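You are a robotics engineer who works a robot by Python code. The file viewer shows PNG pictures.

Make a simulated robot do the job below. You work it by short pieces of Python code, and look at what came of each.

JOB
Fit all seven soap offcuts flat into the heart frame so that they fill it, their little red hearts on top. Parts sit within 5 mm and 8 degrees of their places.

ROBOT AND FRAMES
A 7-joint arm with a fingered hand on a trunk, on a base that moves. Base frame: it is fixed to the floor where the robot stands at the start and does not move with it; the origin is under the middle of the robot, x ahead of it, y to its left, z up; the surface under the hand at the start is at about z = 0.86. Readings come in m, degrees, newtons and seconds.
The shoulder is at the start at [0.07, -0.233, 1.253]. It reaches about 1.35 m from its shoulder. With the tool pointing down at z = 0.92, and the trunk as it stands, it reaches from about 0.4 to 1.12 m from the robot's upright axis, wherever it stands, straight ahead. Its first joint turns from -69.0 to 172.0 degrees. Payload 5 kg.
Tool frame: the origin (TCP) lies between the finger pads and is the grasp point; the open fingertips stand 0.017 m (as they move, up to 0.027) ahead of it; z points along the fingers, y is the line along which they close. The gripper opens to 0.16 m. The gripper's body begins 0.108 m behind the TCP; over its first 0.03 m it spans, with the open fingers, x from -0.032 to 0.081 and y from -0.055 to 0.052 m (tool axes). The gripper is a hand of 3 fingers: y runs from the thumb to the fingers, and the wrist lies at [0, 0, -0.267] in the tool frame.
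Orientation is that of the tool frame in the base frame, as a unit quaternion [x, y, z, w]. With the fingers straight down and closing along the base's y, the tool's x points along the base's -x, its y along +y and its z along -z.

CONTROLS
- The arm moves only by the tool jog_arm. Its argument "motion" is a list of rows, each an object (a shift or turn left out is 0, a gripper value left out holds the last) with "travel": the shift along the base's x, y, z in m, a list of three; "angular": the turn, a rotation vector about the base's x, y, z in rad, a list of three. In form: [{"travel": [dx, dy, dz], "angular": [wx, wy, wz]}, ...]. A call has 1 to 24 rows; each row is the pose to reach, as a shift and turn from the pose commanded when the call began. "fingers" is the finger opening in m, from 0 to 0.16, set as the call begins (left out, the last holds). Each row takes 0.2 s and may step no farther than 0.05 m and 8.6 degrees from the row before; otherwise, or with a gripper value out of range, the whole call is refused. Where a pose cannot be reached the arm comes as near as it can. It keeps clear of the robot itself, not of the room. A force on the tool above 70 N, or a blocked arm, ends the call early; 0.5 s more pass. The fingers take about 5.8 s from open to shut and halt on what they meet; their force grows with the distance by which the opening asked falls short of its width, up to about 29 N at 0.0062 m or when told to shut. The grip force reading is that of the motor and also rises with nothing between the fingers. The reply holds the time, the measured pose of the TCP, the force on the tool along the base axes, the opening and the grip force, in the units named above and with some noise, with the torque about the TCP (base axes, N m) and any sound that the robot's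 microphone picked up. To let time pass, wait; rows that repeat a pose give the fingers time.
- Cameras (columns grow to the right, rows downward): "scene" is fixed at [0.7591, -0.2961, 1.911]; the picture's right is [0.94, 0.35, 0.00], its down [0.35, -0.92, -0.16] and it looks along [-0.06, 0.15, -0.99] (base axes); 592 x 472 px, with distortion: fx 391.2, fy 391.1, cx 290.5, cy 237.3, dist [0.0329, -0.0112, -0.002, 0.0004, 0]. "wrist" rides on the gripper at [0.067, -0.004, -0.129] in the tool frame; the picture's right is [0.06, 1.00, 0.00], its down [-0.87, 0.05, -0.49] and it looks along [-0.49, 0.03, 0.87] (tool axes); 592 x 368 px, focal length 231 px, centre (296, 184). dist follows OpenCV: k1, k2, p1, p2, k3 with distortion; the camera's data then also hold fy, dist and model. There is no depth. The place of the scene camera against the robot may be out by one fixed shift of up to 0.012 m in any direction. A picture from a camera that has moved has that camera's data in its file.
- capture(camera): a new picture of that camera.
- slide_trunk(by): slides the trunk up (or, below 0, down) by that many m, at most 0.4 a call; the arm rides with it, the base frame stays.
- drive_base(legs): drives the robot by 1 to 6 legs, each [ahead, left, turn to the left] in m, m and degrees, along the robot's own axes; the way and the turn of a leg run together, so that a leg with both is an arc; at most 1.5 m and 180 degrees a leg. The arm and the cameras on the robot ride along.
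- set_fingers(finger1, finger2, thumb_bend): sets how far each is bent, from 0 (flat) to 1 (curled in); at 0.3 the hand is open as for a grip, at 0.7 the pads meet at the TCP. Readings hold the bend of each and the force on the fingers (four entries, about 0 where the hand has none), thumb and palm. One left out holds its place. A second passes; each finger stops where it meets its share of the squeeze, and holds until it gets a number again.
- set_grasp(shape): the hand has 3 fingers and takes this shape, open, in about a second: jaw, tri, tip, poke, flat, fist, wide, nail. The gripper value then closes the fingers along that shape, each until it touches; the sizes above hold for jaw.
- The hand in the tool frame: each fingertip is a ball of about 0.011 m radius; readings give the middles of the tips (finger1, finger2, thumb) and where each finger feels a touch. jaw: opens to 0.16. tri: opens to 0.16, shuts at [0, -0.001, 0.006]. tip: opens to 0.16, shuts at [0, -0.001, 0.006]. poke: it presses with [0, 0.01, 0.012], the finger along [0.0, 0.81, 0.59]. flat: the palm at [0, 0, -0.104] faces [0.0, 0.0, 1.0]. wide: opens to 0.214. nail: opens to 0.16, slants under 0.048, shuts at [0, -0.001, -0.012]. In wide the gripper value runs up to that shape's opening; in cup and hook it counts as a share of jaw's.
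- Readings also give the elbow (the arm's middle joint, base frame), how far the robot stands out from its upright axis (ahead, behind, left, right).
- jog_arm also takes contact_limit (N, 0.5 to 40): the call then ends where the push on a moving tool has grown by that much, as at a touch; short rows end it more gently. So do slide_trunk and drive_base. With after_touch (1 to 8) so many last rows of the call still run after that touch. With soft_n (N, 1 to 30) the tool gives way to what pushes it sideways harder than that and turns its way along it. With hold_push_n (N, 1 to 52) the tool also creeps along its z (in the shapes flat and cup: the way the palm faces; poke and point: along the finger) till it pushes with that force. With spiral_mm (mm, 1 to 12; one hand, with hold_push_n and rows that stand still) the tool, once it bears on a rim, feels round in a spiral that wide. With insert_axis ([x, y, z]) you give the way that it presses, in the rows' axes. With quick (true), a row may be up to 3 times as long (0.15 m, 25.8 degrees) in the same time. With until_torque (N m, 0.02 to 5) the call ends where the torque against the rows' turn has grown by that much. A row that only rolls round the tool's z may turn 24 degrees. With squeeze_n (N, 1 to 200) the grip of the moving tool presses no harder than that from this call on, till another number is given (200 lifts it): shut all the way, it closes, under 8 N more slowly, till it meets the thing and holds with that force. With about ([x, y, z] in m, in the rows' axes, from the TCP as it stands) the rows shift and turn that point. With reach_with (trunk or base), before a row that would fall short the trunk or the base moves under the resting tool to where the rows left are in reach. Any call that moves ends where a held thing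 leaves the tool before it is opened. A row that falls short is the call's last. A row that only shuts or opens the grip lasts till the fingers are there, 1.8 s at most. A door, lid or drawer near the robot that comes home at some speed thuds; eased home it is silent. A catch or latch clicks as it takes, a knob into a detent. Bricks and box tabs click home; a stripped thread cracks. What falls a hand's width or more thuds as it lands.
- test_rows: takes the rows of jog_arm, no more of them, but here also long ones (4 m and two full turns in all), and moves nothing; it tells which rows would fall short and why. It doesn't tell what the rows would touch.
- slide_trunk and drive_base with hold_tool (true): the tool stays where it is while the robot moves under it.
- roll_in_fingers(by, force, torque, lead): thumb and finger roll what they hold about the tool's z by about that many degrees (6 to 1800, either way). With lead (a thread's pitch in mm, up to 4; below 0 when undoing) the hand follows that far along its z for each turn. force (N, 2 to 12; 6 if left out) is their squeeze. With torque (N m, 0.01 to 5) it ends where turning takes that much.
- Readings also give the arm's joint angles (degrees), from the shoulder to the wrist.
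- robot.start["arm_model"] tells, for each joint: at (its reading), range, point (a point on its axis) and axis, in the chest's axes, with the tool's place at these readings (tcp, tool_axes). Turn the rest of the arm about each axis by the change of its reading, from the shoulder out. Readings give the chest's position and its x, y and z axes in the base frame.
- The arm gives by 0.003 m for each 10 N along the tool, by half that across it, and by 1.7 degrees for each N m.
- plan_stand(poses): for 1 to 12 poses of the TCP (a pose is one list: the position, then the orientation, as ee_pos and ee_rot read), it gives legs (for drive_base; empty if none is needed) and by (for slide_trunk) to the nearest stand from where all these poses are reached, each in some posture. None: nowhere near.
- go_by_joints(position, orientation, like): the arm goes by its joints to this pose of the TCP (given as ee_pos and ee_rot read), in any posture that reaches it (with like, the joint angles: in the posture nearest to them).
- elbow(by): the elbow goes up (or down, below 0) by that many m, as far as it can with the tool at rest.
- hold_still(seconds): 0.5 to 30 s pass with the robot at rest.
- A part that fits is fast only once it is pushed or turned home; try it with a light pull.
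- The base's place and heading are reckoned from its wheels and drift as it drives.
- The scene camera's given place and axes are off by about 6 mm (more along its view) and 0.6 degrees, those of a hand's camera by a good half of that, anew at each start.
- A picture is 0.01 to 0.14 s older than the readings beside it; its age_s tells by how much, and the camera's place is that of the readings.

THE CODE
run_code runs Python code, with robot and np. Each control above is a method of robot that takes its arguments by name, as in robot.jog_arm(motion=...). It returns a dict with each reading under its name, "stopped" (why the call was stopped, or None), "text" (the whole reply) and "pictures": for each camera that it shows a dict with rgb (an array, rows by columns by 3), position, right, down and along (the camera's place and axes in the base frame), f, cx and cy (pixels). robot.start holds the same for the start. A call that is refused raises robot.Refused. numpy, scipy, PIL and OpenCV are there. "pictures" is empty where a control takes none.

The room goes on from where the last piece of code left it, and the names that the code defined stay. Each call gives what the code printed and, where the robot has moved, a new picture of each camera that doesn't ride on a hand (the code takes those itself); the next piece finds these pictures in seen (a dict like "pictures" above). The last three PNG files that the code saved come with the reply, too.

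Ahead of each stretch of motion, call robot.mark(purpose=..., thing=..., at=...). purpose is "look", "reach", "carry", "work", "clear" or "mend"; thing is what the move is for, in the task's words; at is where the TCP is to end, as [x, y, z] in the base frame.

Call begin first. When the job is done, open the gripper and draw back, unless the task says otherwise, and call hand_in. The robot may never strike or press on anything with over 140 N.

Request:
begin()

```text
The code runs in /workdir/runs/start0.
t: 0.0
ee_pos: [0.6614, -0.0381, 1.1972]
ee_rot: [0.0, 1.0, 0.001, -0.002]
wrist_force: [-0.3, 0.2, -0.4]
wrist_torque: [0.0, 0.01, -0.01]
width: 0.16
gripper_force: 0.1
shape: jaw
bend: [0.3, 0.3, 0.3]
finger forces: [0.0, 0.1, 0.0, 0.0, 0.0, 0.0]
fingertips: [[0.0148, 0.0901, 0.0076], [-0.015, 0.0902, 0.0068], [0.0001, -0.092, 0.0048]]
joint angles: [127.3, 25.0, -101.6, 109.0, -83.7, 33.1, 82.3]
elbow: [0.4923, -0.4341, 1.5659]
trunk travel left (down, up): [-0.643, 0.297]
robot x, y, heading: [-0.0003, 0.0016, 0.0]
stands out: [0.719, 0.28, 0.28, 0.523]
chest position: [0.005, -0.0042, 1.2523]
chest axes: [[1.0, 0.0, -0.0043], [0.0, 1.0, 0.0028], [0.0043, -0.0028, 1.0]]
at 0 s; pictures: scene
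```

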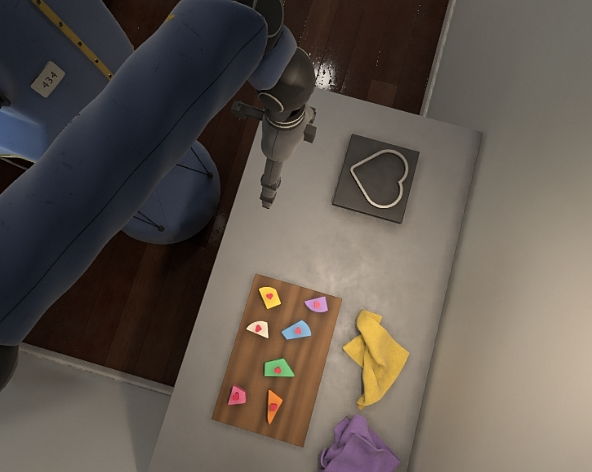

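```python
import cv2, os
from PIL import Image
print(robot.start.keys())
print({k:(v if k!='rgb' else v.shape) for k,v in robot.start['pictures']['scene'].items()})
print(robot.start['arm_model'])
s=robot.capture(camera='scene'); w=robot.capture(camera='wrist')
print(w['text'])
print({k:(v if k!='rgb' else v.shape) for k,v in w['pictures']['wrist'].items()})
S0=s['pictures']['scene']; W0=w['pictures']['wrist']
def crop(rgb,x0,y0,x1,y1,k,name):
    im=cv2.resize(rgb[y0:y1,x0:x1],None,fx=k,fy=k,interpolation=cv2.INTER_CUBIC)
    Image.fromarray(im).save(name); return im
crop(S0['rgb'],205,265,355,455,6,'a.png')
crop(S0['rgb'],320,125,430,235,8,'b.png')
crop(W0['rgb'],0,0,592,368,2,'c.png')
```

```text
dict_keys(['stopped', 'text', 't', 'ee_pos', 'ee_rot', 'wrist_force', 'wrist_torque', 'width', 'gripper_force', 'shape', 'bend', 'finger forces', 'fingertips', 'joint angles', 'elbow', 'trunk travel left (down, up)', 'robot x, y, heading', 'stands out', 'chest position', 'chest axes', 'pictures', 'arm_model'])
{'position': array([ 0.7591, -0.2961,  1.911 ]), 'right': array([0.9356, 0.353 , 0.    ]), 'down': array([ 0.3486, -0.9241, -0.1565]), 'along': array([-0.0553,  0.1465, -0.9877]), 'f': 391.2, 'cx': 290.5, 'cy': 237.3, 'fy': 391.1, 'dist': array([ 0.0329, -0.0112, -0.002 ,  0.0004,  0.    ]), 'model': 'radial', 'age_s': 0.039, 'rgb': (472, 592, 3)}
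{'at': [127.32, 25.04, -101.63, 109.03, -83.69, 33.1, 82.33], 'range': [[-66.0, 170.0], [-23.0, 147.0], [-147.0, 147.0], [2.0, 144.0], [-84.0, 84.0], [-115.0, 115.0], [-172.0, 172.0]], 'point': [[0.0646, -0.1417, 0.0012], [0.0646, -0.2297, 0.0015], [0.1856, -0.3007, 0.0947], [0.4849, -0.433, 0.3158], [0.5978, -0.0229, 0.2964], [0.6494, -0.0301, 0.2178], [0.6498, -0.0303, 0.1628]], 'axis': [[0.0, -1.0, 0.0028], [0.6097, -0.0022, -0.7926], [0.7181, -0.4217, 0.5536], [-0.5296, 0.1849, 0.8279], [0.8261, -0.1092, 0.5529], [0.1334, 0.9911, -0.0034], [0.0076, -0.0045, -1.0]], 'slides': [False, False, False, False, False, False, False], 'tcp': [0.6514, -0.0313, -0.0489], 'tool_axes': [[-1.0, -0.0001, -0.0076], [0.0, 1.0, -0.0045], [0.0076, -0.0045, -1.0]]}
taken
{'position': array([ 0.5956, -0.0434,  1.3265]), 'right': array([-6.150e-02,  9.982e-01,  5.000e-04]), 'down': array([0.8697, 0.0534, 0.4907]), 'along': array([ 0.4898,  0.0307, -0.8713]), 'f': 231.1, 'cx': 296.0, 'cy': 184.0, 'age_s': 0.043, 'rgb': (368, 592, 3)}
at 0 s; pictures: a.png, b.png, c.png
```

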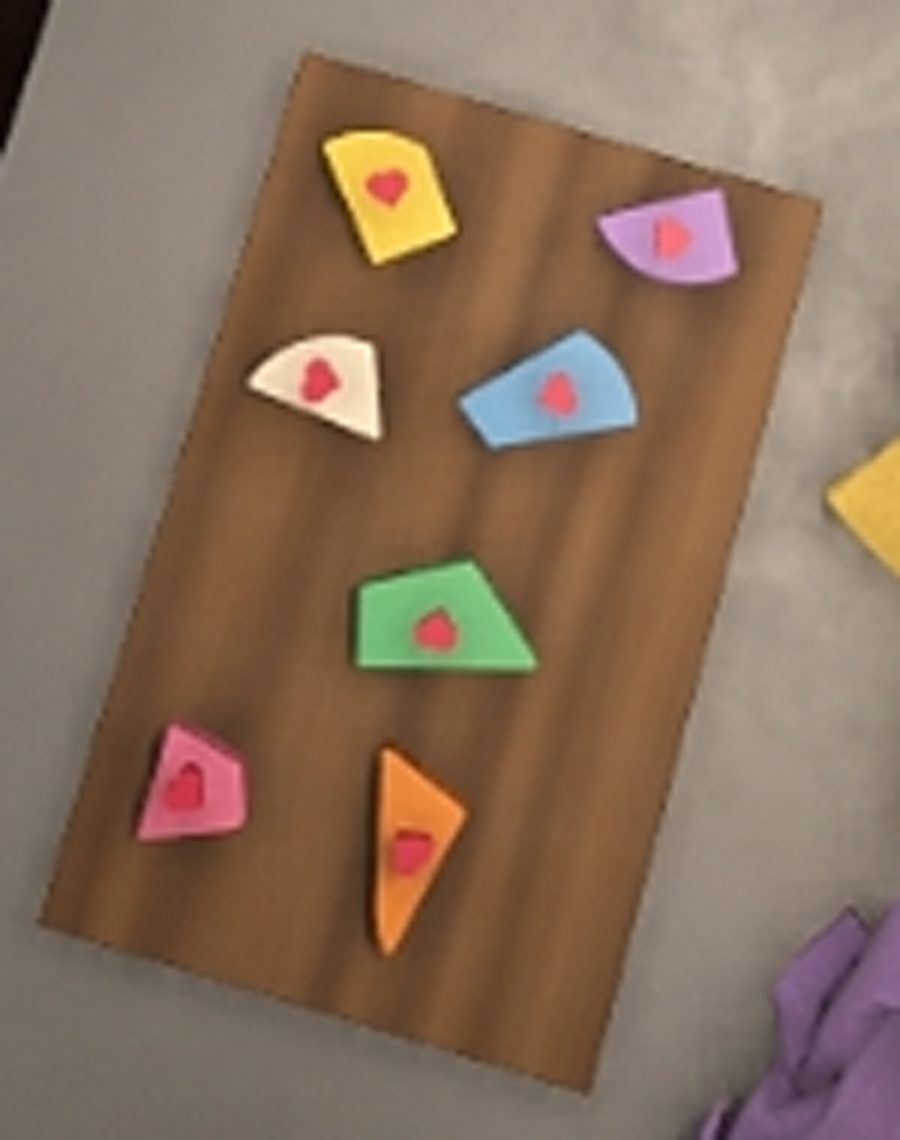

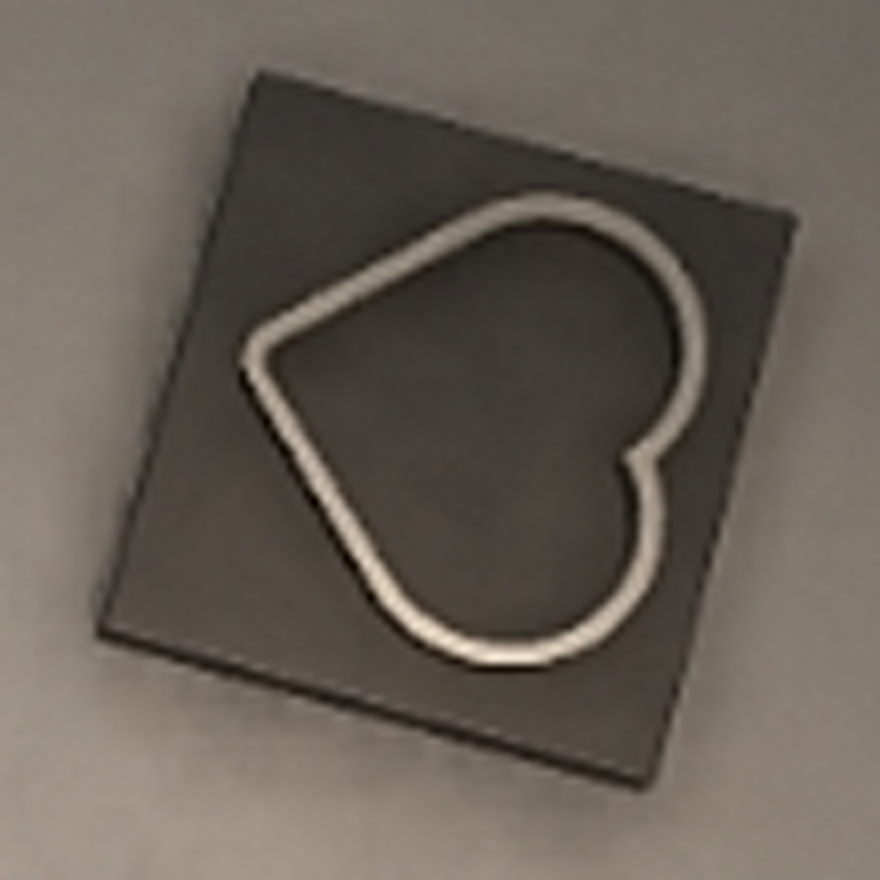

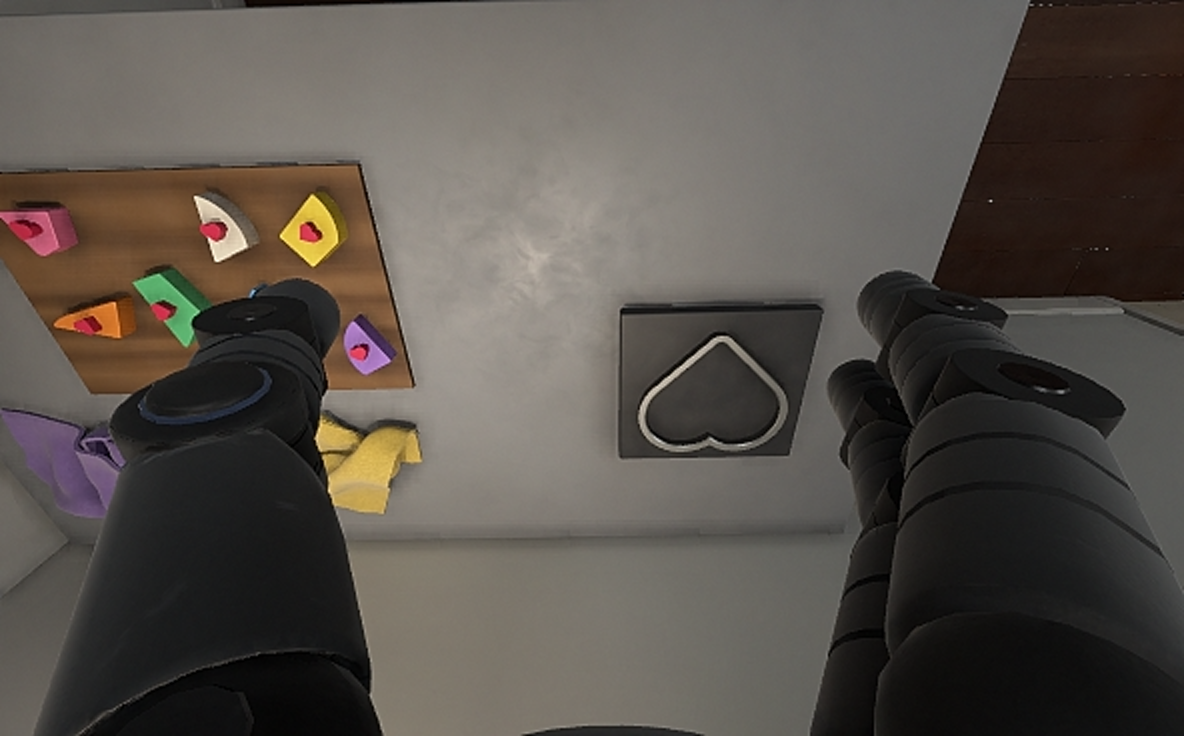

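```python
def avg(cam,n=12):
    ps=[robot.capture(camera=cam)['pictures'][cam] for _ in range(n)]
    P=dict(ps[0]); P['rgbf']=np.mean([p['rgb'].astype(np.float32) for p in ps],0); P['rgb']=np.clip(P['rgbf']+.5,0,255).astype(np.uint8)
    for k in ['position','right','down','along']: P[k]=np.mean([p[k] for p in ps],0)
    return P
S0=avg('scene',16); W0=avg('wrist',16)
def Rm(P):
    R=np.array([P['right'],P['down'],P['along']]).T
    u,_,vt=np.linalg.svd(R); return u@vt
def KD(P):
    return np.array([[P['f'],0,P['cx']],[0,P.get('fy',P['f']),P['cy']],[0,0,1.]]), np.array(P.get('dist',np.zeros(5)),float)
def ray(P,uv):
    uv=np.array(uv,float).reshape(-1,1,2); K,D=KD(P)
    n=cv2.undistortPoints(uv,K,D).reshape(-1,2)
    d=np.c_[n,np.ones(len(n))]@Rm(P).T
    return d/np.linalg.norm(d,axis=1,keepdims=True)
def onz(P,uv,z):
    d=ray(P,uv); t=(z-P['position'][2])/d[:,2]; return P['position']+d*t[:,None]
def proj(P,X):
    X=np.array(X,float).reshape(-1,3); c=(X-P['position'])@Rm(P); K,D=KD(P)
    x=c[:,0]/c[:,2]; y=c[:,1]/c[:,2]; r2=x*x+y*y
    k=1+D[0]*r2+D[1]*r2*r2+D[4]*r2**3
    xd=x*k+2*D[2]*x*y+D[3]*(r2+2*x*x); yd=y*k+D[2]*(r2+2*y*y)+2*D[3]*x*y
    return np.c_[K[0,0]*xd+K[0,2],K[1,1]*yd+K[1,2]]
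def tri(obs):
    A=np.zeros((3,3));b=np.zeros(3)
    for P,uv in obs:
        d=ray(P,uv)[0]; M=np.eye(3)-np.outer(d,d); A+=M; b+=M@P['position']
    X=np.linalg.solve(A,b)
    return X,[np.round(proj(P,X)[0]-uv,2) for P,uv in obs]
def ortho(P,xc,yc,hx,hy,z,res=0.0005):
    # picture: right=+x, up=+y
    xs=np.arange(-hx,hx,res)+xc; ys=yc-np.arange(-hy,hy,res)
    X,Y=np.meshgrid(xs,ys); uv=proj(P,np.c_[X.ravel(),Y.ravel(),np.full(X.size,z)]).astype(np.float32)
    return cv2.remap(P['rgb'],uv[:,0].reshape(X.shape),uv[:,1].reshape(X.shape),cv2.INTER_CUBIC)
sa=lambda x,y:np.array([205+(x+.5)/6-.5,265+(y+.5)/6-.5]); sb=lambda x,y:np.array([320+(x+.5)/8-.5,125+(y+.5)/8-.5]); wc=lambda x,y:np.array([(x+.5)/2-.5,(y+.5)/2-.5])
for n,a,b in [('board1',sa(306,50),wc(358,164)),('board2',sa(823,203),wc(413,387)),('plate1',sb(259,70),wc(823,308)),('plate2',sb(97,628),wc(621,312)),('plate3',sb(797,214),wc(789,456)),('plate4',sb(650,780),wc(618,458)),('tip',sb(255,352),wc(719,339)),('notch',sb(640,462),wc(710,442)),('yk',sa(388,186),wc(309,233)),('yc',sa(377,263),wc(280,237)),('yc2',sa(456,232),wc(313,267)),('wk',sa(320,383),wc(209,231)),('pk',sa(673,238),wc(358,353))]:
    X,e=tri([(S0,a),(W0,b)]); print(n,X.round(4),e)
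crop(W0['rgb'],0,75,215,205,6,'a.png')
crop(W0['rgb'],300,140,420,240,8,'b.png')
Image.fromarray(ortho(S0,0.79,-0.48,0.14,0.22,0.885,0.0004)).save('c.png')
```

```text
board1 [ 0.6505 -0.2617  0.8552] [array([ 1.71, -0.13]), array([-1.57, -2.45])]
board2 [ 0.8895 -0.2412  0.8626] [array([ 2.18, -1.16]), array([-2.22, -1.84])]
plate1 [0.7564 0.1916 0.8917] [array([ 0.4 , -2.48]), array([-3.65, -0.05])]
plate2 [ 0.7754 -0.0085  0.8765] [array([ 1.86, -1.93]), array([-2.95, -1.79])]
plate3 [0.9449 0.2075 0.8922] [array([ 0.73, -2.83]), array([-3.39, -0.58])]
plate4 [0.964  0.0046 0.8858] [array([ 1.52, -2.1 ]), array([-2.52, -1.18])]
tip [0.7902 0.0916 0.9025] [array([ 1.  , -2.02]), array([-2.85, -0.85])]
notch [0.9231 0.1051 0.8988] [array([ 1.4 , -3.13]), array([-3.8 , -1.13])]
yk [ 0.7089 -0.3041  0.8877] [array([ 2. , -0.3]), array([-2.05, -2.53])]
yc [ 0.7161 -0.3366  0.8811] [array([ 2.04, -0.28]), array([-2.11, -2.53])]
yc2 [ 0.7434 -0.3117  0.8821] [array([ 2.12, -0.43]), array([-2.16, -2.44])]
wk [ 0.7116 -0.3916  0.8936] [array([ 1.8 , -0.15]), array([-2.  , -2.29])]
pk [ 0.8309 -0.2802  0.8932] [array([ 2.17, -0.84]), array([-2.23, -2.05])]
at 0 s; pictures: a.png, b.png, c.png
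```

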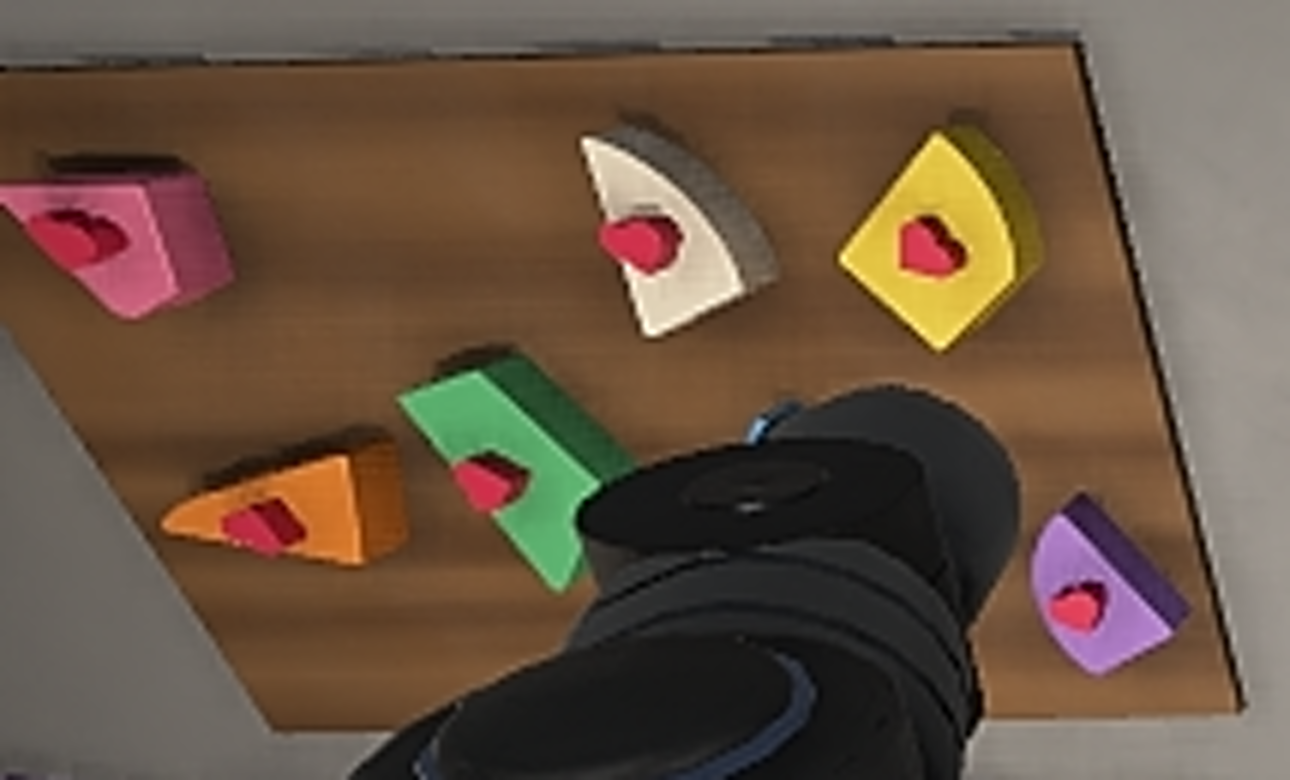

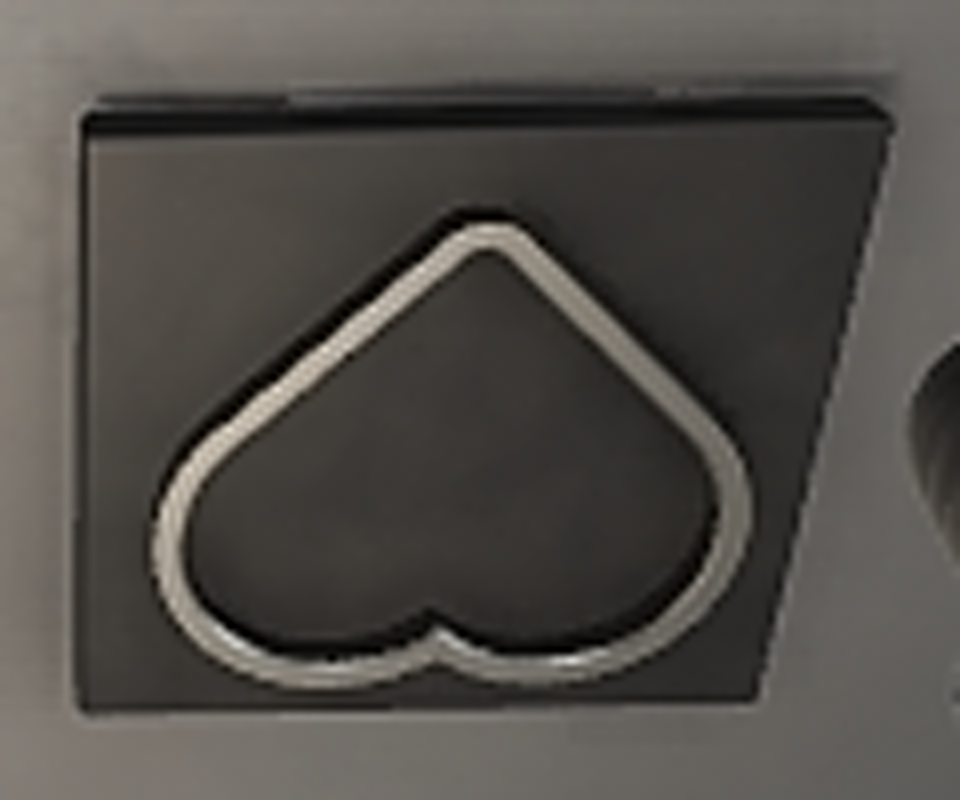

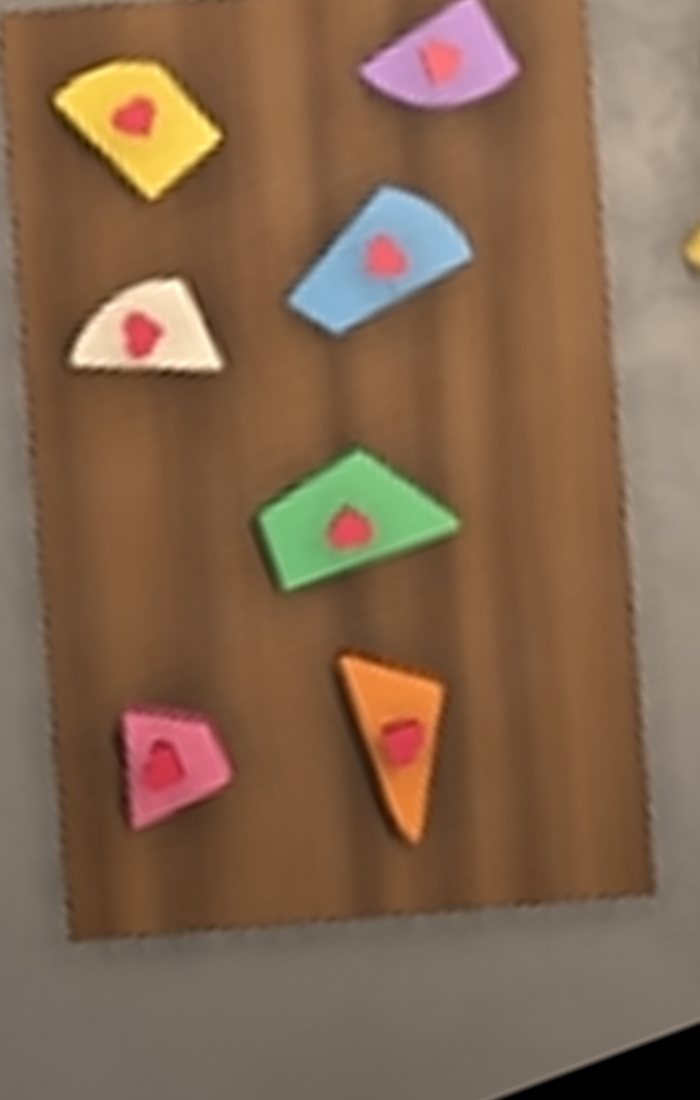

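```python
res=0.0004
oc=(0.79,-0.44,0.14,0.22)
O=ortho(S0,*oc,0.885,res)
def o2w(p,oc=oc): p=np.array(p,float); return np.c_[oc[0]-oc[2]+p[:,0]*res, oc[1]+oc[3]-p[:,1]*res]
seeds={'yellow':(170,240),'purple':(475,170),'white':(185,440),'blue':(335,390),'green':(370,585),'pink':(205,865),'orange':(390,790)}
from scipy import ndimage as ndi
Of=O.astype(np.float32); polys={}
vis=O.copy()
for n,(x,y) in seeds.items():
    c=Of[y-3:y+4,x-3:x+4].mean((0,1)); bg=np.array([95,62,38.])
    a=((Of-bg)@(c-bg))/((c-bg)@(c-bg))
    red=(Of[...,0]>150)&(Of[...,0]>1.8*Of[...,1])&(Of[...,2]>Of[...,1])
    m=(a>(0.62 if n in('pink','orange') else 0.5))|red
    lab,_=ndi.label(m); m=ndi.binary_fill_holes(lab==lab[y,x])
    cs,_=cv2.findContours(m.astype(np.uint8),cv2.RETR_EXTERNAL,cv2.CHAIN_APPROX_NONE)
    c=cv2.convexHull(max(cs,key=len)); cv2.polylines(vis,[c],True,(255,255,255),1)
    polys[n]=o2w(c[:,0]); ap=o2w(cv2.approxPolyDP(c,5,True)[:,0])
    print(n,round(cv2.contourArea(c)*res*res*1e6),(np.linalg.norm(np.roll(ap,-1,0)-ap,axis=1)*1000).round(1))
hc=(0.87,0.10,0.12,0.22)
H=ortho(S0,*hc,0.885,res)
Image.fromarray(np.hstack([vis,H])).save('a.png')
```

```text
yellow 2110 [16.3 17.2 38.3 37.4 52.9  4.  10.5]
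purple 1733 [15.8 21.8 18.5 15.4 11.  43.  35.2]
white 1548 [56.8  4.8 16.6 16.1 13.4 11.2 38.6]
blue 2319 [ 7.9  3.9 58.2 24.  59.7 21.3 17.3]
green 2483 [ 4.1 70.7 31.1 47.6 49.3]
pink 1381 [31.9 15.6  9.6 40.6 45.3]
orange 1563 [40.5 60.9 15.4 63.3]
at 0 s; pictures: a.png
```

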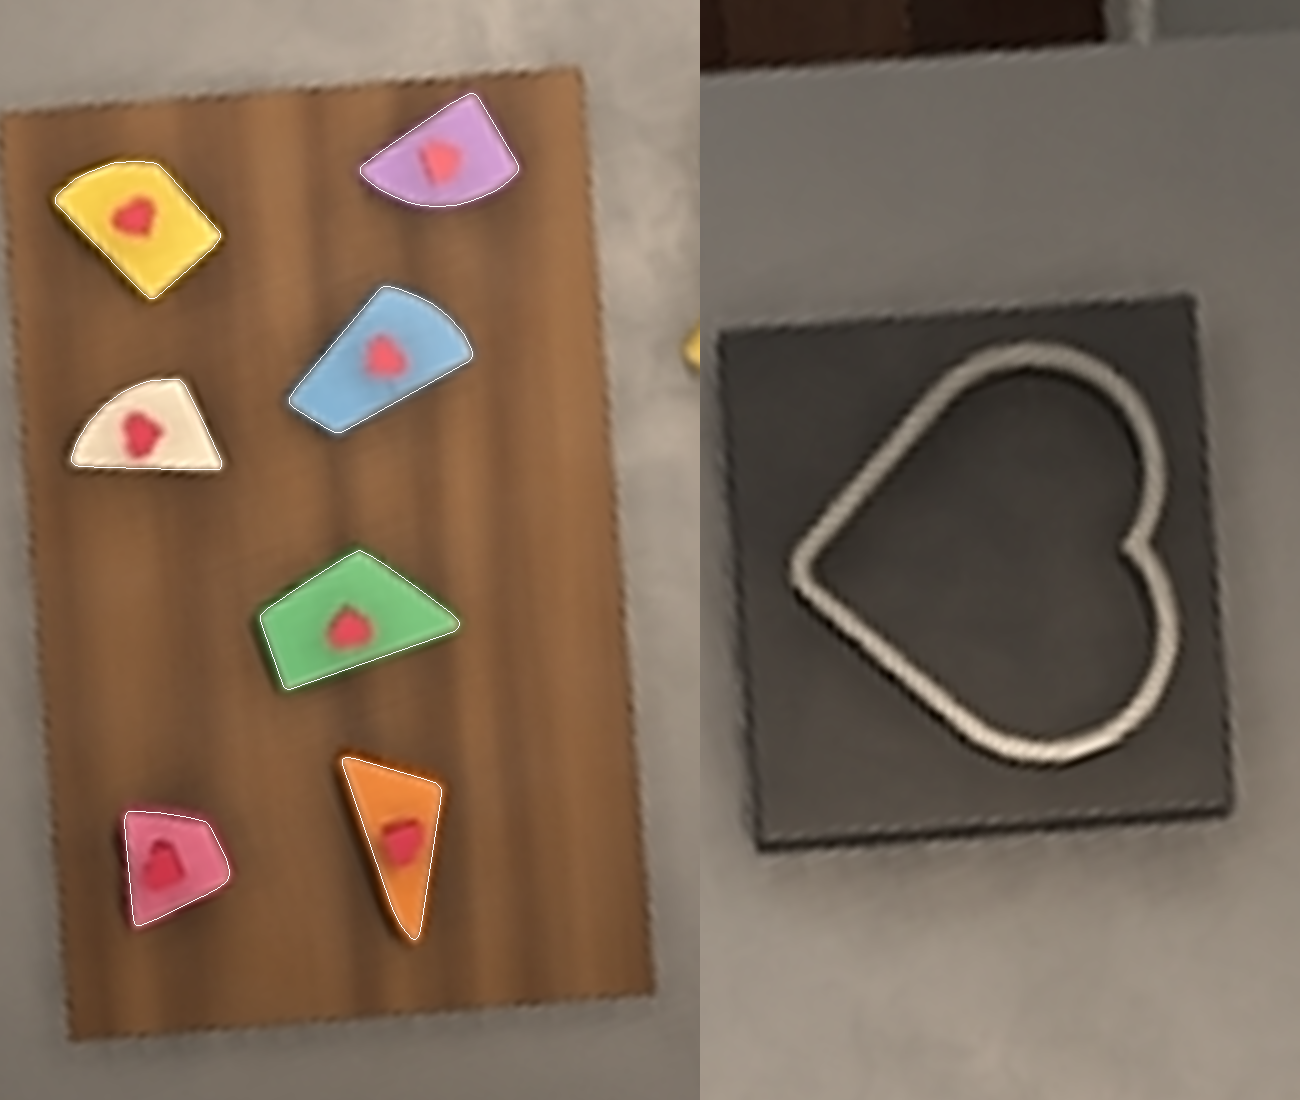

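```python
from scipy.optimize import least_squares, minimize
import time
# heart model in local frame: u along axis (tip->notch), v lateral. lobes centres (0,+-a), radius r, tip at (-L,0)
def heart_sd(p,a,r,L):
    u=p[:,0]; v=np.abs(p[:,1])
    d=np.hypot(L,a); ang=np.arctan2(a,L)+np.arcsin(r/d); t=np.array([np.cos(ang),np.sin(ang)]); nrm=np.array([-t[1],t[0]])
    s=(u+L)*t[0]+v*t[1]; tl=np.sqrt(d*d-r*r)
    sd=np.where(s<tl,(u+L)*nrm[0]+v*nrm[1],np.hypot(u,v-a)-r)
    un=np.sqrt(r*r-a*a)
    # behind notch
    wedge=((v-a)*un+u*a<0)&(u>0)&(s>=tl)
    sd=np.where(wedge,-np.hypot(u-un,v),sd)
    return sd
def heart_pts(a,r,L,n=60,off=0):
    d=np.hypot(L,a); ang=np.arctan2(a,L)+np.arcsin(r/d); ro=r+off
    th=np.linspace(ang+np.pi/2,-np.arcsin(a/ro),n); arc=np.c_[ro*np.cos(th),a+ro*np.sin(th)]
    tip=np.array([-L-off/np.sin(ang),0]); line=tip+np.linspace(0,1,n//2,endpoint=False)[:,None]*(arc[0]-tip)
    h=np.vstack([line,arc]); return np.vstack([h,(h*[1,-1])[::-1][1:-1]])
def R2(t): return np.array([[np.cos(t),-np.sin(t)],[np.sin(t),np.cos(t)]])
g=H.astype(np.float32).mean(2); mk=np.zeros(g.shape,np.uint8); cv2.fillPoly(mk,[np.array([[40,350],[480,310],[515,790],[75,830]])],1)
loc=ndi.maximum_filter(g*mk,31); m=(g>0.5*(loc+55))&(loc>100)&(mk>0)
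lab,_=ndi.label(m); m=lab==np.argmax(np.bincount(lab.ravel())[1:])+1
cs,hh=cv2.findContours(m.astype(np.uint8),cv2.RETR_CCOMP,cv2.CHAIN_APPROX_NONE); cs=sorted(cs,key=len)[::-1]
inner=o2w(cs[1][:,0],hc)*1000; outer=o2w(cs[0][:,0],hc)*1000
f=lambda q:heart_sd((inner-q[:2])@R2(q[2]),*q[3:])
r=least_squares(f,[885,100,0.07,30,45,85],loss='soft_l1',f_scale=.5); hq=r.x; print(hq,np.std(r.fun), np.median(heart_sd((outer-hq[:2])@R2(hq[2]),*hq[3:])))
hp=heart_pts(*hq[3:]); print(cv2.contourArea(hp.astype(np.float32)))
def centroid(p):
    M=cv2.moments(np.array(p,np.float32)); return np.array([M['m10'],M['m01']])/M['m00']
names=list(polys); loc={n:polys[n]*1000-centroid(polys[n]*1000) for n in names}
# raster beam search at 1mm
N=176; org=np.array([105,88])
def rast(p,o,shape):
    k=4; im=np.zeros((shape[0]*k,shape[1]*k),np.uint8); cv2.fillPoly(im,[np.round(((p+o+.5)*k-.5)*16).astype(np.int32)],255,shift=4)
    return cv2.resize(im,shape[::-1],interpolation=cv2.INTER_AREA).astype(np.float32)/255
occ0=1-rast(hp,org,(N,N))
angs=np.radians(np.arange(0,360,4)); T={}
for n in names:
    rad=int(np.linalg.norm(loc[n],axis=1).max())+6
    for i,t in enumerate(angs):
        mm=rast(loc[n]@R2(t).T,np.array([rad,rad]),(2*rad+1,2*rad+1)); b=mm>.5
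        din=ndi.distance_transform_edt(b); do=ndi.distance_transform_edt(~b)
        T[n,i]=(mm,(((do>0)&(do<=4.5))/3.0-np.clip(din-0.5,0,5)*0.8).astype(np.float32),rad)
t0=time.time()
beam=[(0,occ0,[])]
for depth in range(7):
    nb=[]
    for sc,occ,pl in beam:
        for n in names:
            if n in [p[0] for p in pl]: continue
            c=[]
            for i in range(len(angs)):
                mm,k,rad=T[n,i]
                o=cv2.copyMakeBorder(occ,20,20,20,20,cv2.BORDER_CONSTANT,value=1)
                v=cv2.matchTemplate(o,k,cv2.TM_CCORR); _,mx,_,l=cv2.minMaxLoc(v); c.append((mx,i,l[0]+rad-20,l[1]+rad-20))
            c2=[c[i] for i in range(len(c)) if c[i][0]>=max(c[i-1][0],c[(i+1)%len(c)][0])]
            for mx,i,x,y in sorted(c2)[::-1][:4]: nb.append((sc+mx,occ,pl+[(n,i,x-org[0],y-org[1])]))
    nb.sort(key=lambda z:-z[0]); beam=[]
    for sc,occ,pl in nb:
        key=sorted(pl)
        if any(all(a[0]==b[0] and abs((a[1]-b[1]+45)%90-45)<3 and abs(a[2]-b[2])+abs(a[3]-b[3])<7 for a,b in zip(key,sorted(q[2]))) for q in beam): continue
        n,i,x,y=pl[-1]; beam.append((sc,np.maximum(occ,rast(loc[n]@R2(angs[i]).T+[x,y],org,(N,N))),pl))
        if len(beam)>=20: break
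    print(depth,time.time()-t0,[round(b[0]) for b in beam[:6]])
cols={'yellow':(250,210,70),'purple':(200,150,220),'white':(250,235,210),'blue':(120,170,220),'green':(90,190,110),'pink':(230,100,140),'orange':(240,130,50)}
ims=[]
for sc,occ,pl in beam[:6]:
    im=np.zeros((N*3,N*3,3),np.uint8); tp=lambda p:np.round((p*[1,-1]+org)*3).astype(np.int32)
    cv2.polylines(im,[tp(hp)],True,(255,255,255),1)
    for n,i,x,y in pl: cv2.fillPoly(im,[tp(loc[n]@R2(angs[i]).T+[x,y])],cols[n])
    ims.append(im)
print(beam[0][2])
Image.fromarray(np.vstack([np.hstack(ims[:3]),np.hstack(ims[3:])])).save('a.png')
```

```text
code4:9: RuntimeWarning: invalid value encountered in sqrt
  un=np.sqrt(r*r-a*a)
[8.85409459e+02 9.90829203e+01 7.79452128e-02 3.08682364e+01
 4.59950216e+01 9.64828051e+01] 0.35863155518356743 5.9879991257244995
14710.832042391265
0 0.1973404884338379 [152, 129, 128, 124, 121, 121]
1 3.467118263244629 [284, 271, 269, 269, 266, 266]
2 6.152670621871948 [431, 415, 412, 409, 405, 402]
3 8.35504961013794 [569, 563, 551, 548, 548, 548]
4 9.982180118560791 [688, 688, 678, 677, 677, 677]
5 11.053845643997192 [848, 827, 821, 814, 811, 806]
6 11.601814031600952 [948, 946, 928, 927, 925, 917]
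[('green', 74, np.int64(-60), np.int64(-11)), ('orange', 35, np.int64(-37), np.int64(38)), ('blue', 5, np.int64(0), np.int64(47)), ('white', 58, np.int64(27), np.int64(28)), ('purple', 19, np.int64(27), np.int64(-35)), ('yellow', 39, np.int64(-6), np.int64(-50)), ('pink', 88, np.int64(-16), np.int64(-6))]
at 0 s; pictures: a.png
```

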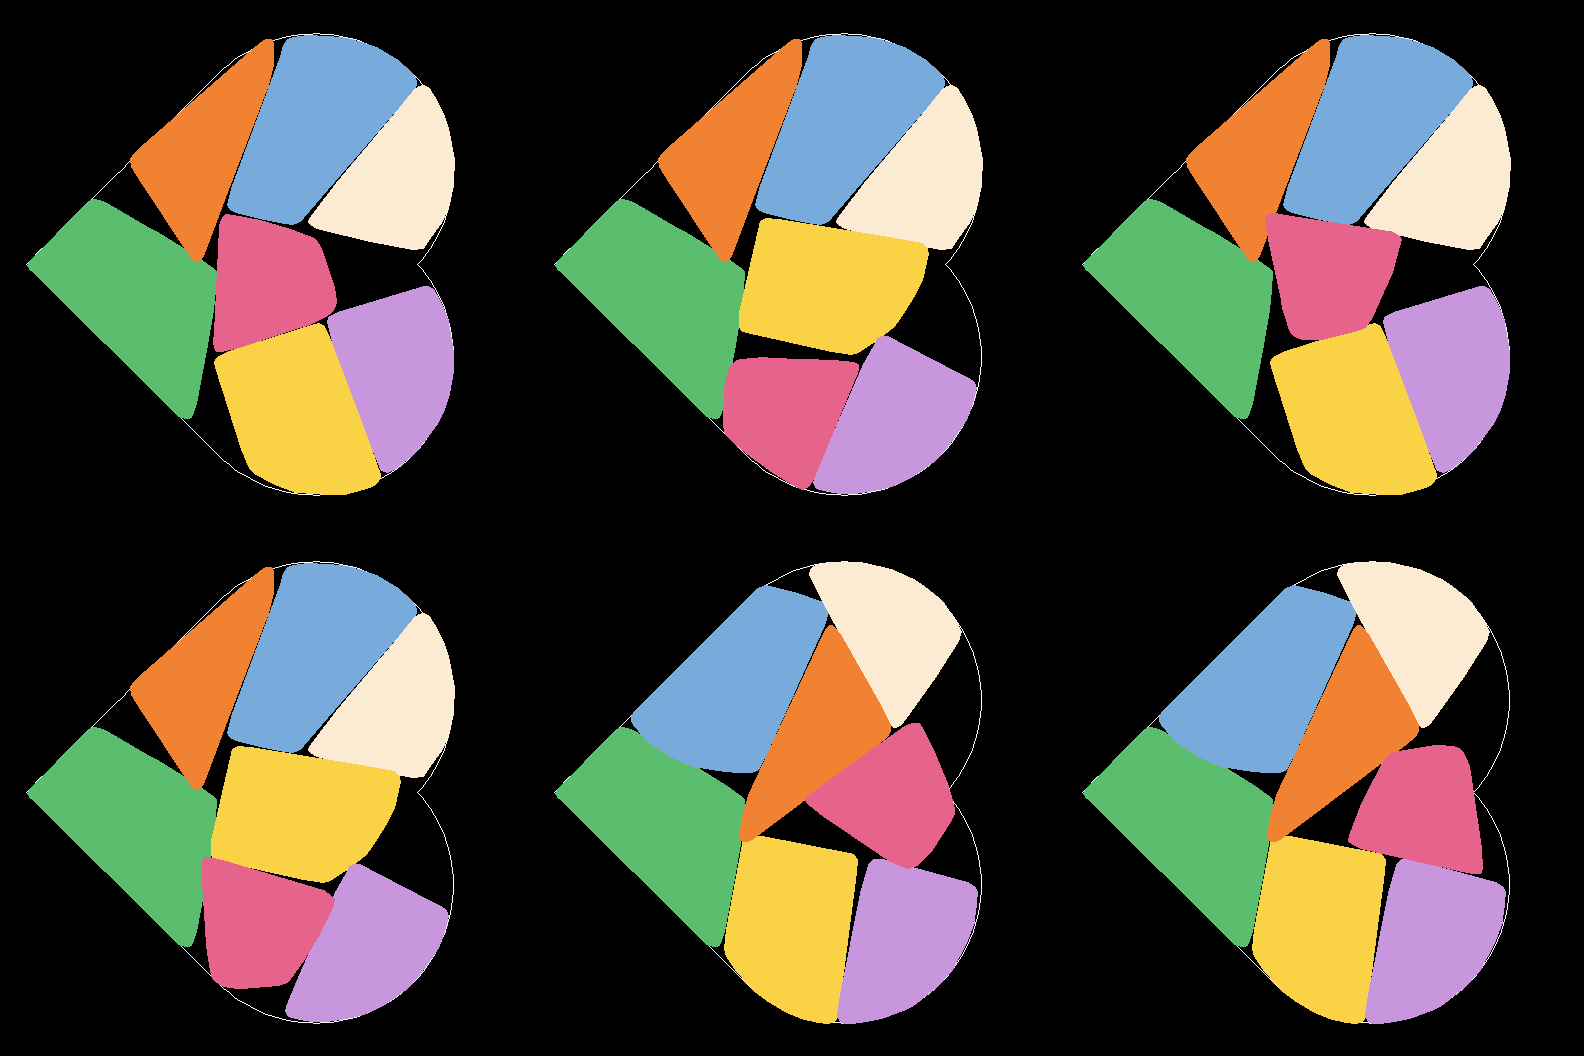

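```python
W=lambda x,y:o2w([[x,y]])[0]*1000
def ccw(p):
    p=np.array(p,float); a=np.sum(p[:,0]*np.roll(p[:,1],-1)-p[:,1]*np.roll(p[:,0],-1)); return p if a>0 else p[::-1]
def dens(p,ds=1.5):
    q=np.vstack([p,p[:1]]); s=np.r_[0,np.cumsum(np.linalg.norm(np.diff(q,axis=0),axis=1))]; t=np.arange(0,s[-1],ds)
    return np.c_[np.interp(t,s,q[:,0]),np.interp(t,s,q[:,1])]
def psd(pts,poly):
    e=np.roll(poly,-1,0)-poly; l=np.linalg.norm(e,axis=1); n=np.c_[e[:,1],-e[:,0]]/l[:,None]
    return (pts@n.T-(poly*n).sum(1)).max(1)
notch=np.array([34.,0]); cd=np.array([-np.cos(np.radians(8)),-np.sin(np.radians(8))]); up=np.array([cd[1],-cd[0]])
C=lambda s,t=0:notch+cd*s+up*t
guess={'yellow':(W(158,163),W(221,236),C(0,1),C(39,1)),'green':(W(286,690),W(259,615),C(42,1),C(74,1)),'purple':(W(474,92),W(519,170),C(40,41),C(40,76)),
'pink':(W(125,815),W(207,824),C(77,1),C(110,1)),'blue':(W(473,356),W(338,433),C(1,-1),C(63,-1)),'orange':(W(442,787),W(342,757),C(67,-1),C(109,-1))}
def fit2(a,b,A,B):
    t=np.arctan2(*(B-A)[::-1])-np.arctan2(*(b-a)[::-1]); return t,(A+B)/2-R2(t)@((a+b)/2)
def show(pl,hp,name,extra=None):
    im=np.zeros((N*5,N*5,3),np.uint8); tp=lambda p:np.round((p*[1,-1]+org)*5).astype(np.int32)
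    for n,p in pl.items(): cv2.fillPoly(im,[tp(p)],cols[n])
    cv2.polylines(im,[tp(hp)],True,(255,255,255),1)
    for p in extra or []: cv2.fillPoly(im,[tp(p)],(220,30,60))
    Image.fromarray(im).save(name)
cen={n:centroid(polys[n]*1000) for n in names}; loc={n:ccw(loc[n]) for n in names}
guess['blue']=(W(384,285),W(288,402),C(1,-1),C(63,-1))
pose={}
for n,gq in guess.items():
    t,o=fit2(*gq); pose[n]=np.r_[R2(t)@cen[n]+o,t]
tb,ob=fit2(*guess['blue']); t,o=fit2(W(223,468),W(71,464),R2(tb)@W(338,435)+ob,R2(tb)@W(475,358)+ob); pose['white']=np.r_[R2(t)@cen['white']+o,t]
def pack(loc,pose,hs,gap=2.0):
    D={n:dens(loc[n]) for n in names}
    def f(x):
        x=x.reshape(-1,3); Pn=[loc[n]@R2(q[2]).T+q[:2] for n,q in zip(names,x)]; Dn=[D[n]@R2(q[2]).T+q[:2] for n,q in zip(names,x)]; out=[]
        for i in range(7):
            d=np.min([-heart_sd(Dn[i],*hs)]+[psd(Dn[i],Pn[j]) for j in range(7) if j!=i],0); out.append(d)
        return np.concatenate(out)
    r=least_squares(lambda x:np.minimum(f(x)-gap*2,0),np.concatenate([pose[n] for n in names]),x_scale=np.tile([1,1,.04],7))
    d=f(r.x); print('gap pct',np.percentile(d,[0,5,25,50,75,95,100]).round(2))
    return dict(zip(names,r.x.reshape(-1,3)))
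pose=pack(loc,pose,hq[3:])
show({n:loc[n]@R2(q[2]).T+q[:2] for n,q in pose.items()},hp,'a.png')
wrap=lambda a:(a+180)%360-180
for n,q in pose.items(): print(n,cen[n].round(1),'->',(R2(hq[2])@q[:2]+hq[:2]).round(1),'turn',round(wrap(np.degrees(q[2]+hq[2])),1))
```

```text
gap pct [-0.29  0.52  1.6   2.07  2.39  3.28  4.53]
yellow [ 705.8 -308.7] -> [900.6 120.9] turn -116.1
purple [ 828.  -283.3] -> [886.6 156.3] turn 165.0
white [ 709.2 -392.5] -> [897.4  42.9] turn 175.8
blue [ 802.2 -363.9] -> [899.5  77.1] turn -34.4
green [ 789.6 -468. ] -> [851.  120.4] turn 86.9
pink [ 718.1 -565. ] -> [817.3  95.8] turn -156.0
orange [ 809.1 -553. ] -> [850.1  58.1] turn 30.5
at 0 s; pictures: a.png
```

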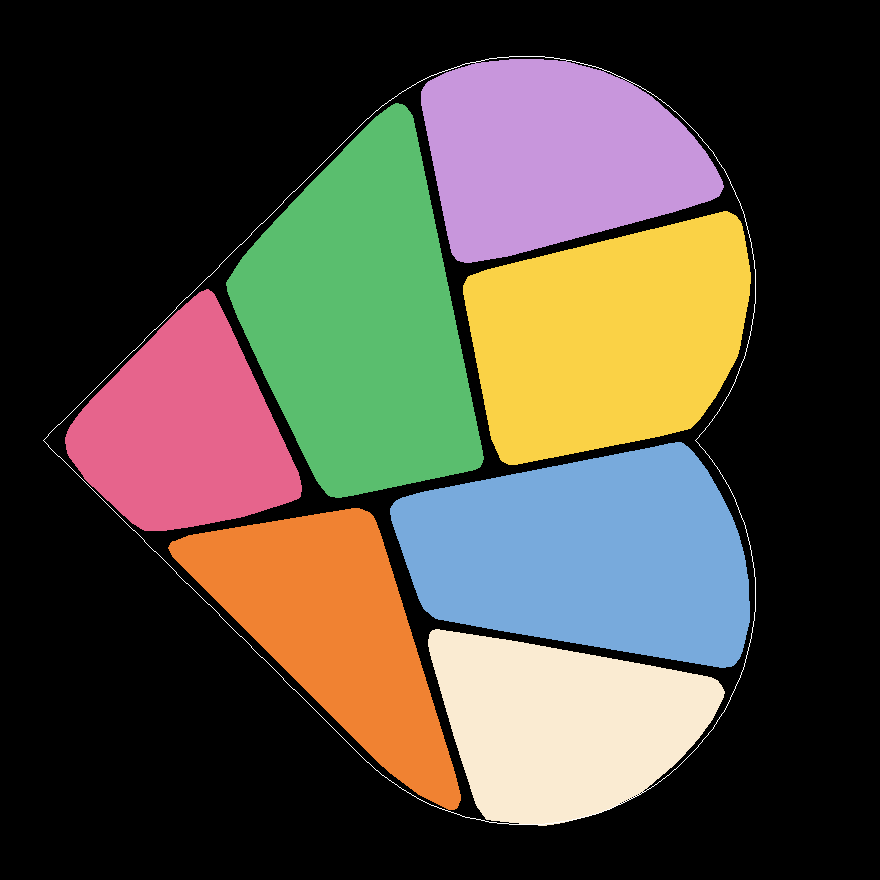

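```python
from scipy.spatial.transform import Rotation as Rot
br=lambda P,g=0.5:np.clip(255*(P['rgbf']/255)**g*1.2,0,255).astype(np.uint8)
a=crop(br(W0),80,125,190,235,6,'a.png'); b=crop(br(W0),400,125,510,235,6,'a.png'); Image.fromarray(np.hstack([a,b])).save('a.png')
Q0=Rot.from_quat([0,1,0,0]); Ry=lambda yaw:Rot.from_euler('z',yaw,degrees=True)*Q0
p0=np.array(robot.start['ee_pos'])
for n,q in pose.items():
    yaw=94.5-wrap(np.degrees(q[2]+hq[2])); pk=np.r_[cen[n]/1000,0.90]; pp=np.r_[(R2(hq[2])@q[:2]+hq[:2])/1000,0.91]
    rows=[{'travel':list((pk-p0)*s),'angular':[0,0,np.radians(yaw)*s]} for s in (.25,.5,.75,1)]+[{'travel':list(pk+(pp-pk)*s-p0),'angular':[0,0,np.radians(yaw+(94.5-yaw)*s)]} for s in (.25,.5,.75,1)]
    try: t=robot.test_rows(motion=rows); print(n,round(yaw),t['text'])
    except robot.Refused as e: print(n,e)
print(t.keys())
```

```text
yellow 211 every row is in reach
fingertips at the last pose, as now bent (base frame): [[0.811, 0.1, 0.905], [0.809, 0.13, 0.905], [0.991, 0.129, 0.906]]
purple -71 every row is in reach
fingertips at the last pose, as now bent (base frame): [[0.797, 0.136, 0.905], [0.795, 0.165, 0.905], [0.977, 0.165, 0.906]]
white -81 every row is in reach
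fingertips at the last pose, as now bent (base frame): [[0.808, 0.022, 0.905], [0.806, 0.052, 0.905], [0.988, 0.051, 0.906]]
blue 129 every row is in reach
fingertips at the last pose, as now bent (base frame): [[0.81, 0.056, 0.905], [0.808, 0.086, 0.905], [0.99, 0.086, 0.906]]
green 8 every row is in reach
fingertips at the last pose, as now bent (base frame): [[0.762, 0.1, 0.905], [0.759, 0.13, 0.905], [0.942, 0.129, 0.906]]
pink 250 would fall short: row 4, 5 (row 4: joint 3, 7 at its end (1 is at the shoulder); short by 0.082 m and 34.0 degrees; another posture of the arm reaches the last pose; with reach_with the robot looks for a place from which the rows are in reach)
fingertips at the last pose, as now bent (base frame): [[0.728, 0.075, 0.905], [0.725, 0.105, 0.905], [0.908, 0.104, 0.906]]
orange 64 every row is in reach
fingertips at the last pose, as now bent (base frame): [[0.761, 0.037, 0.905], [0.758, 0.067, 0.905], [0.941, 0.067, 0.906]]
dict_keys(['stopped', 'text', 'every row is in reach', 'fingertips at the last pose, as now bent (base frame)', 'pictures'])
at 0 s; pictures: scene, a.png
```

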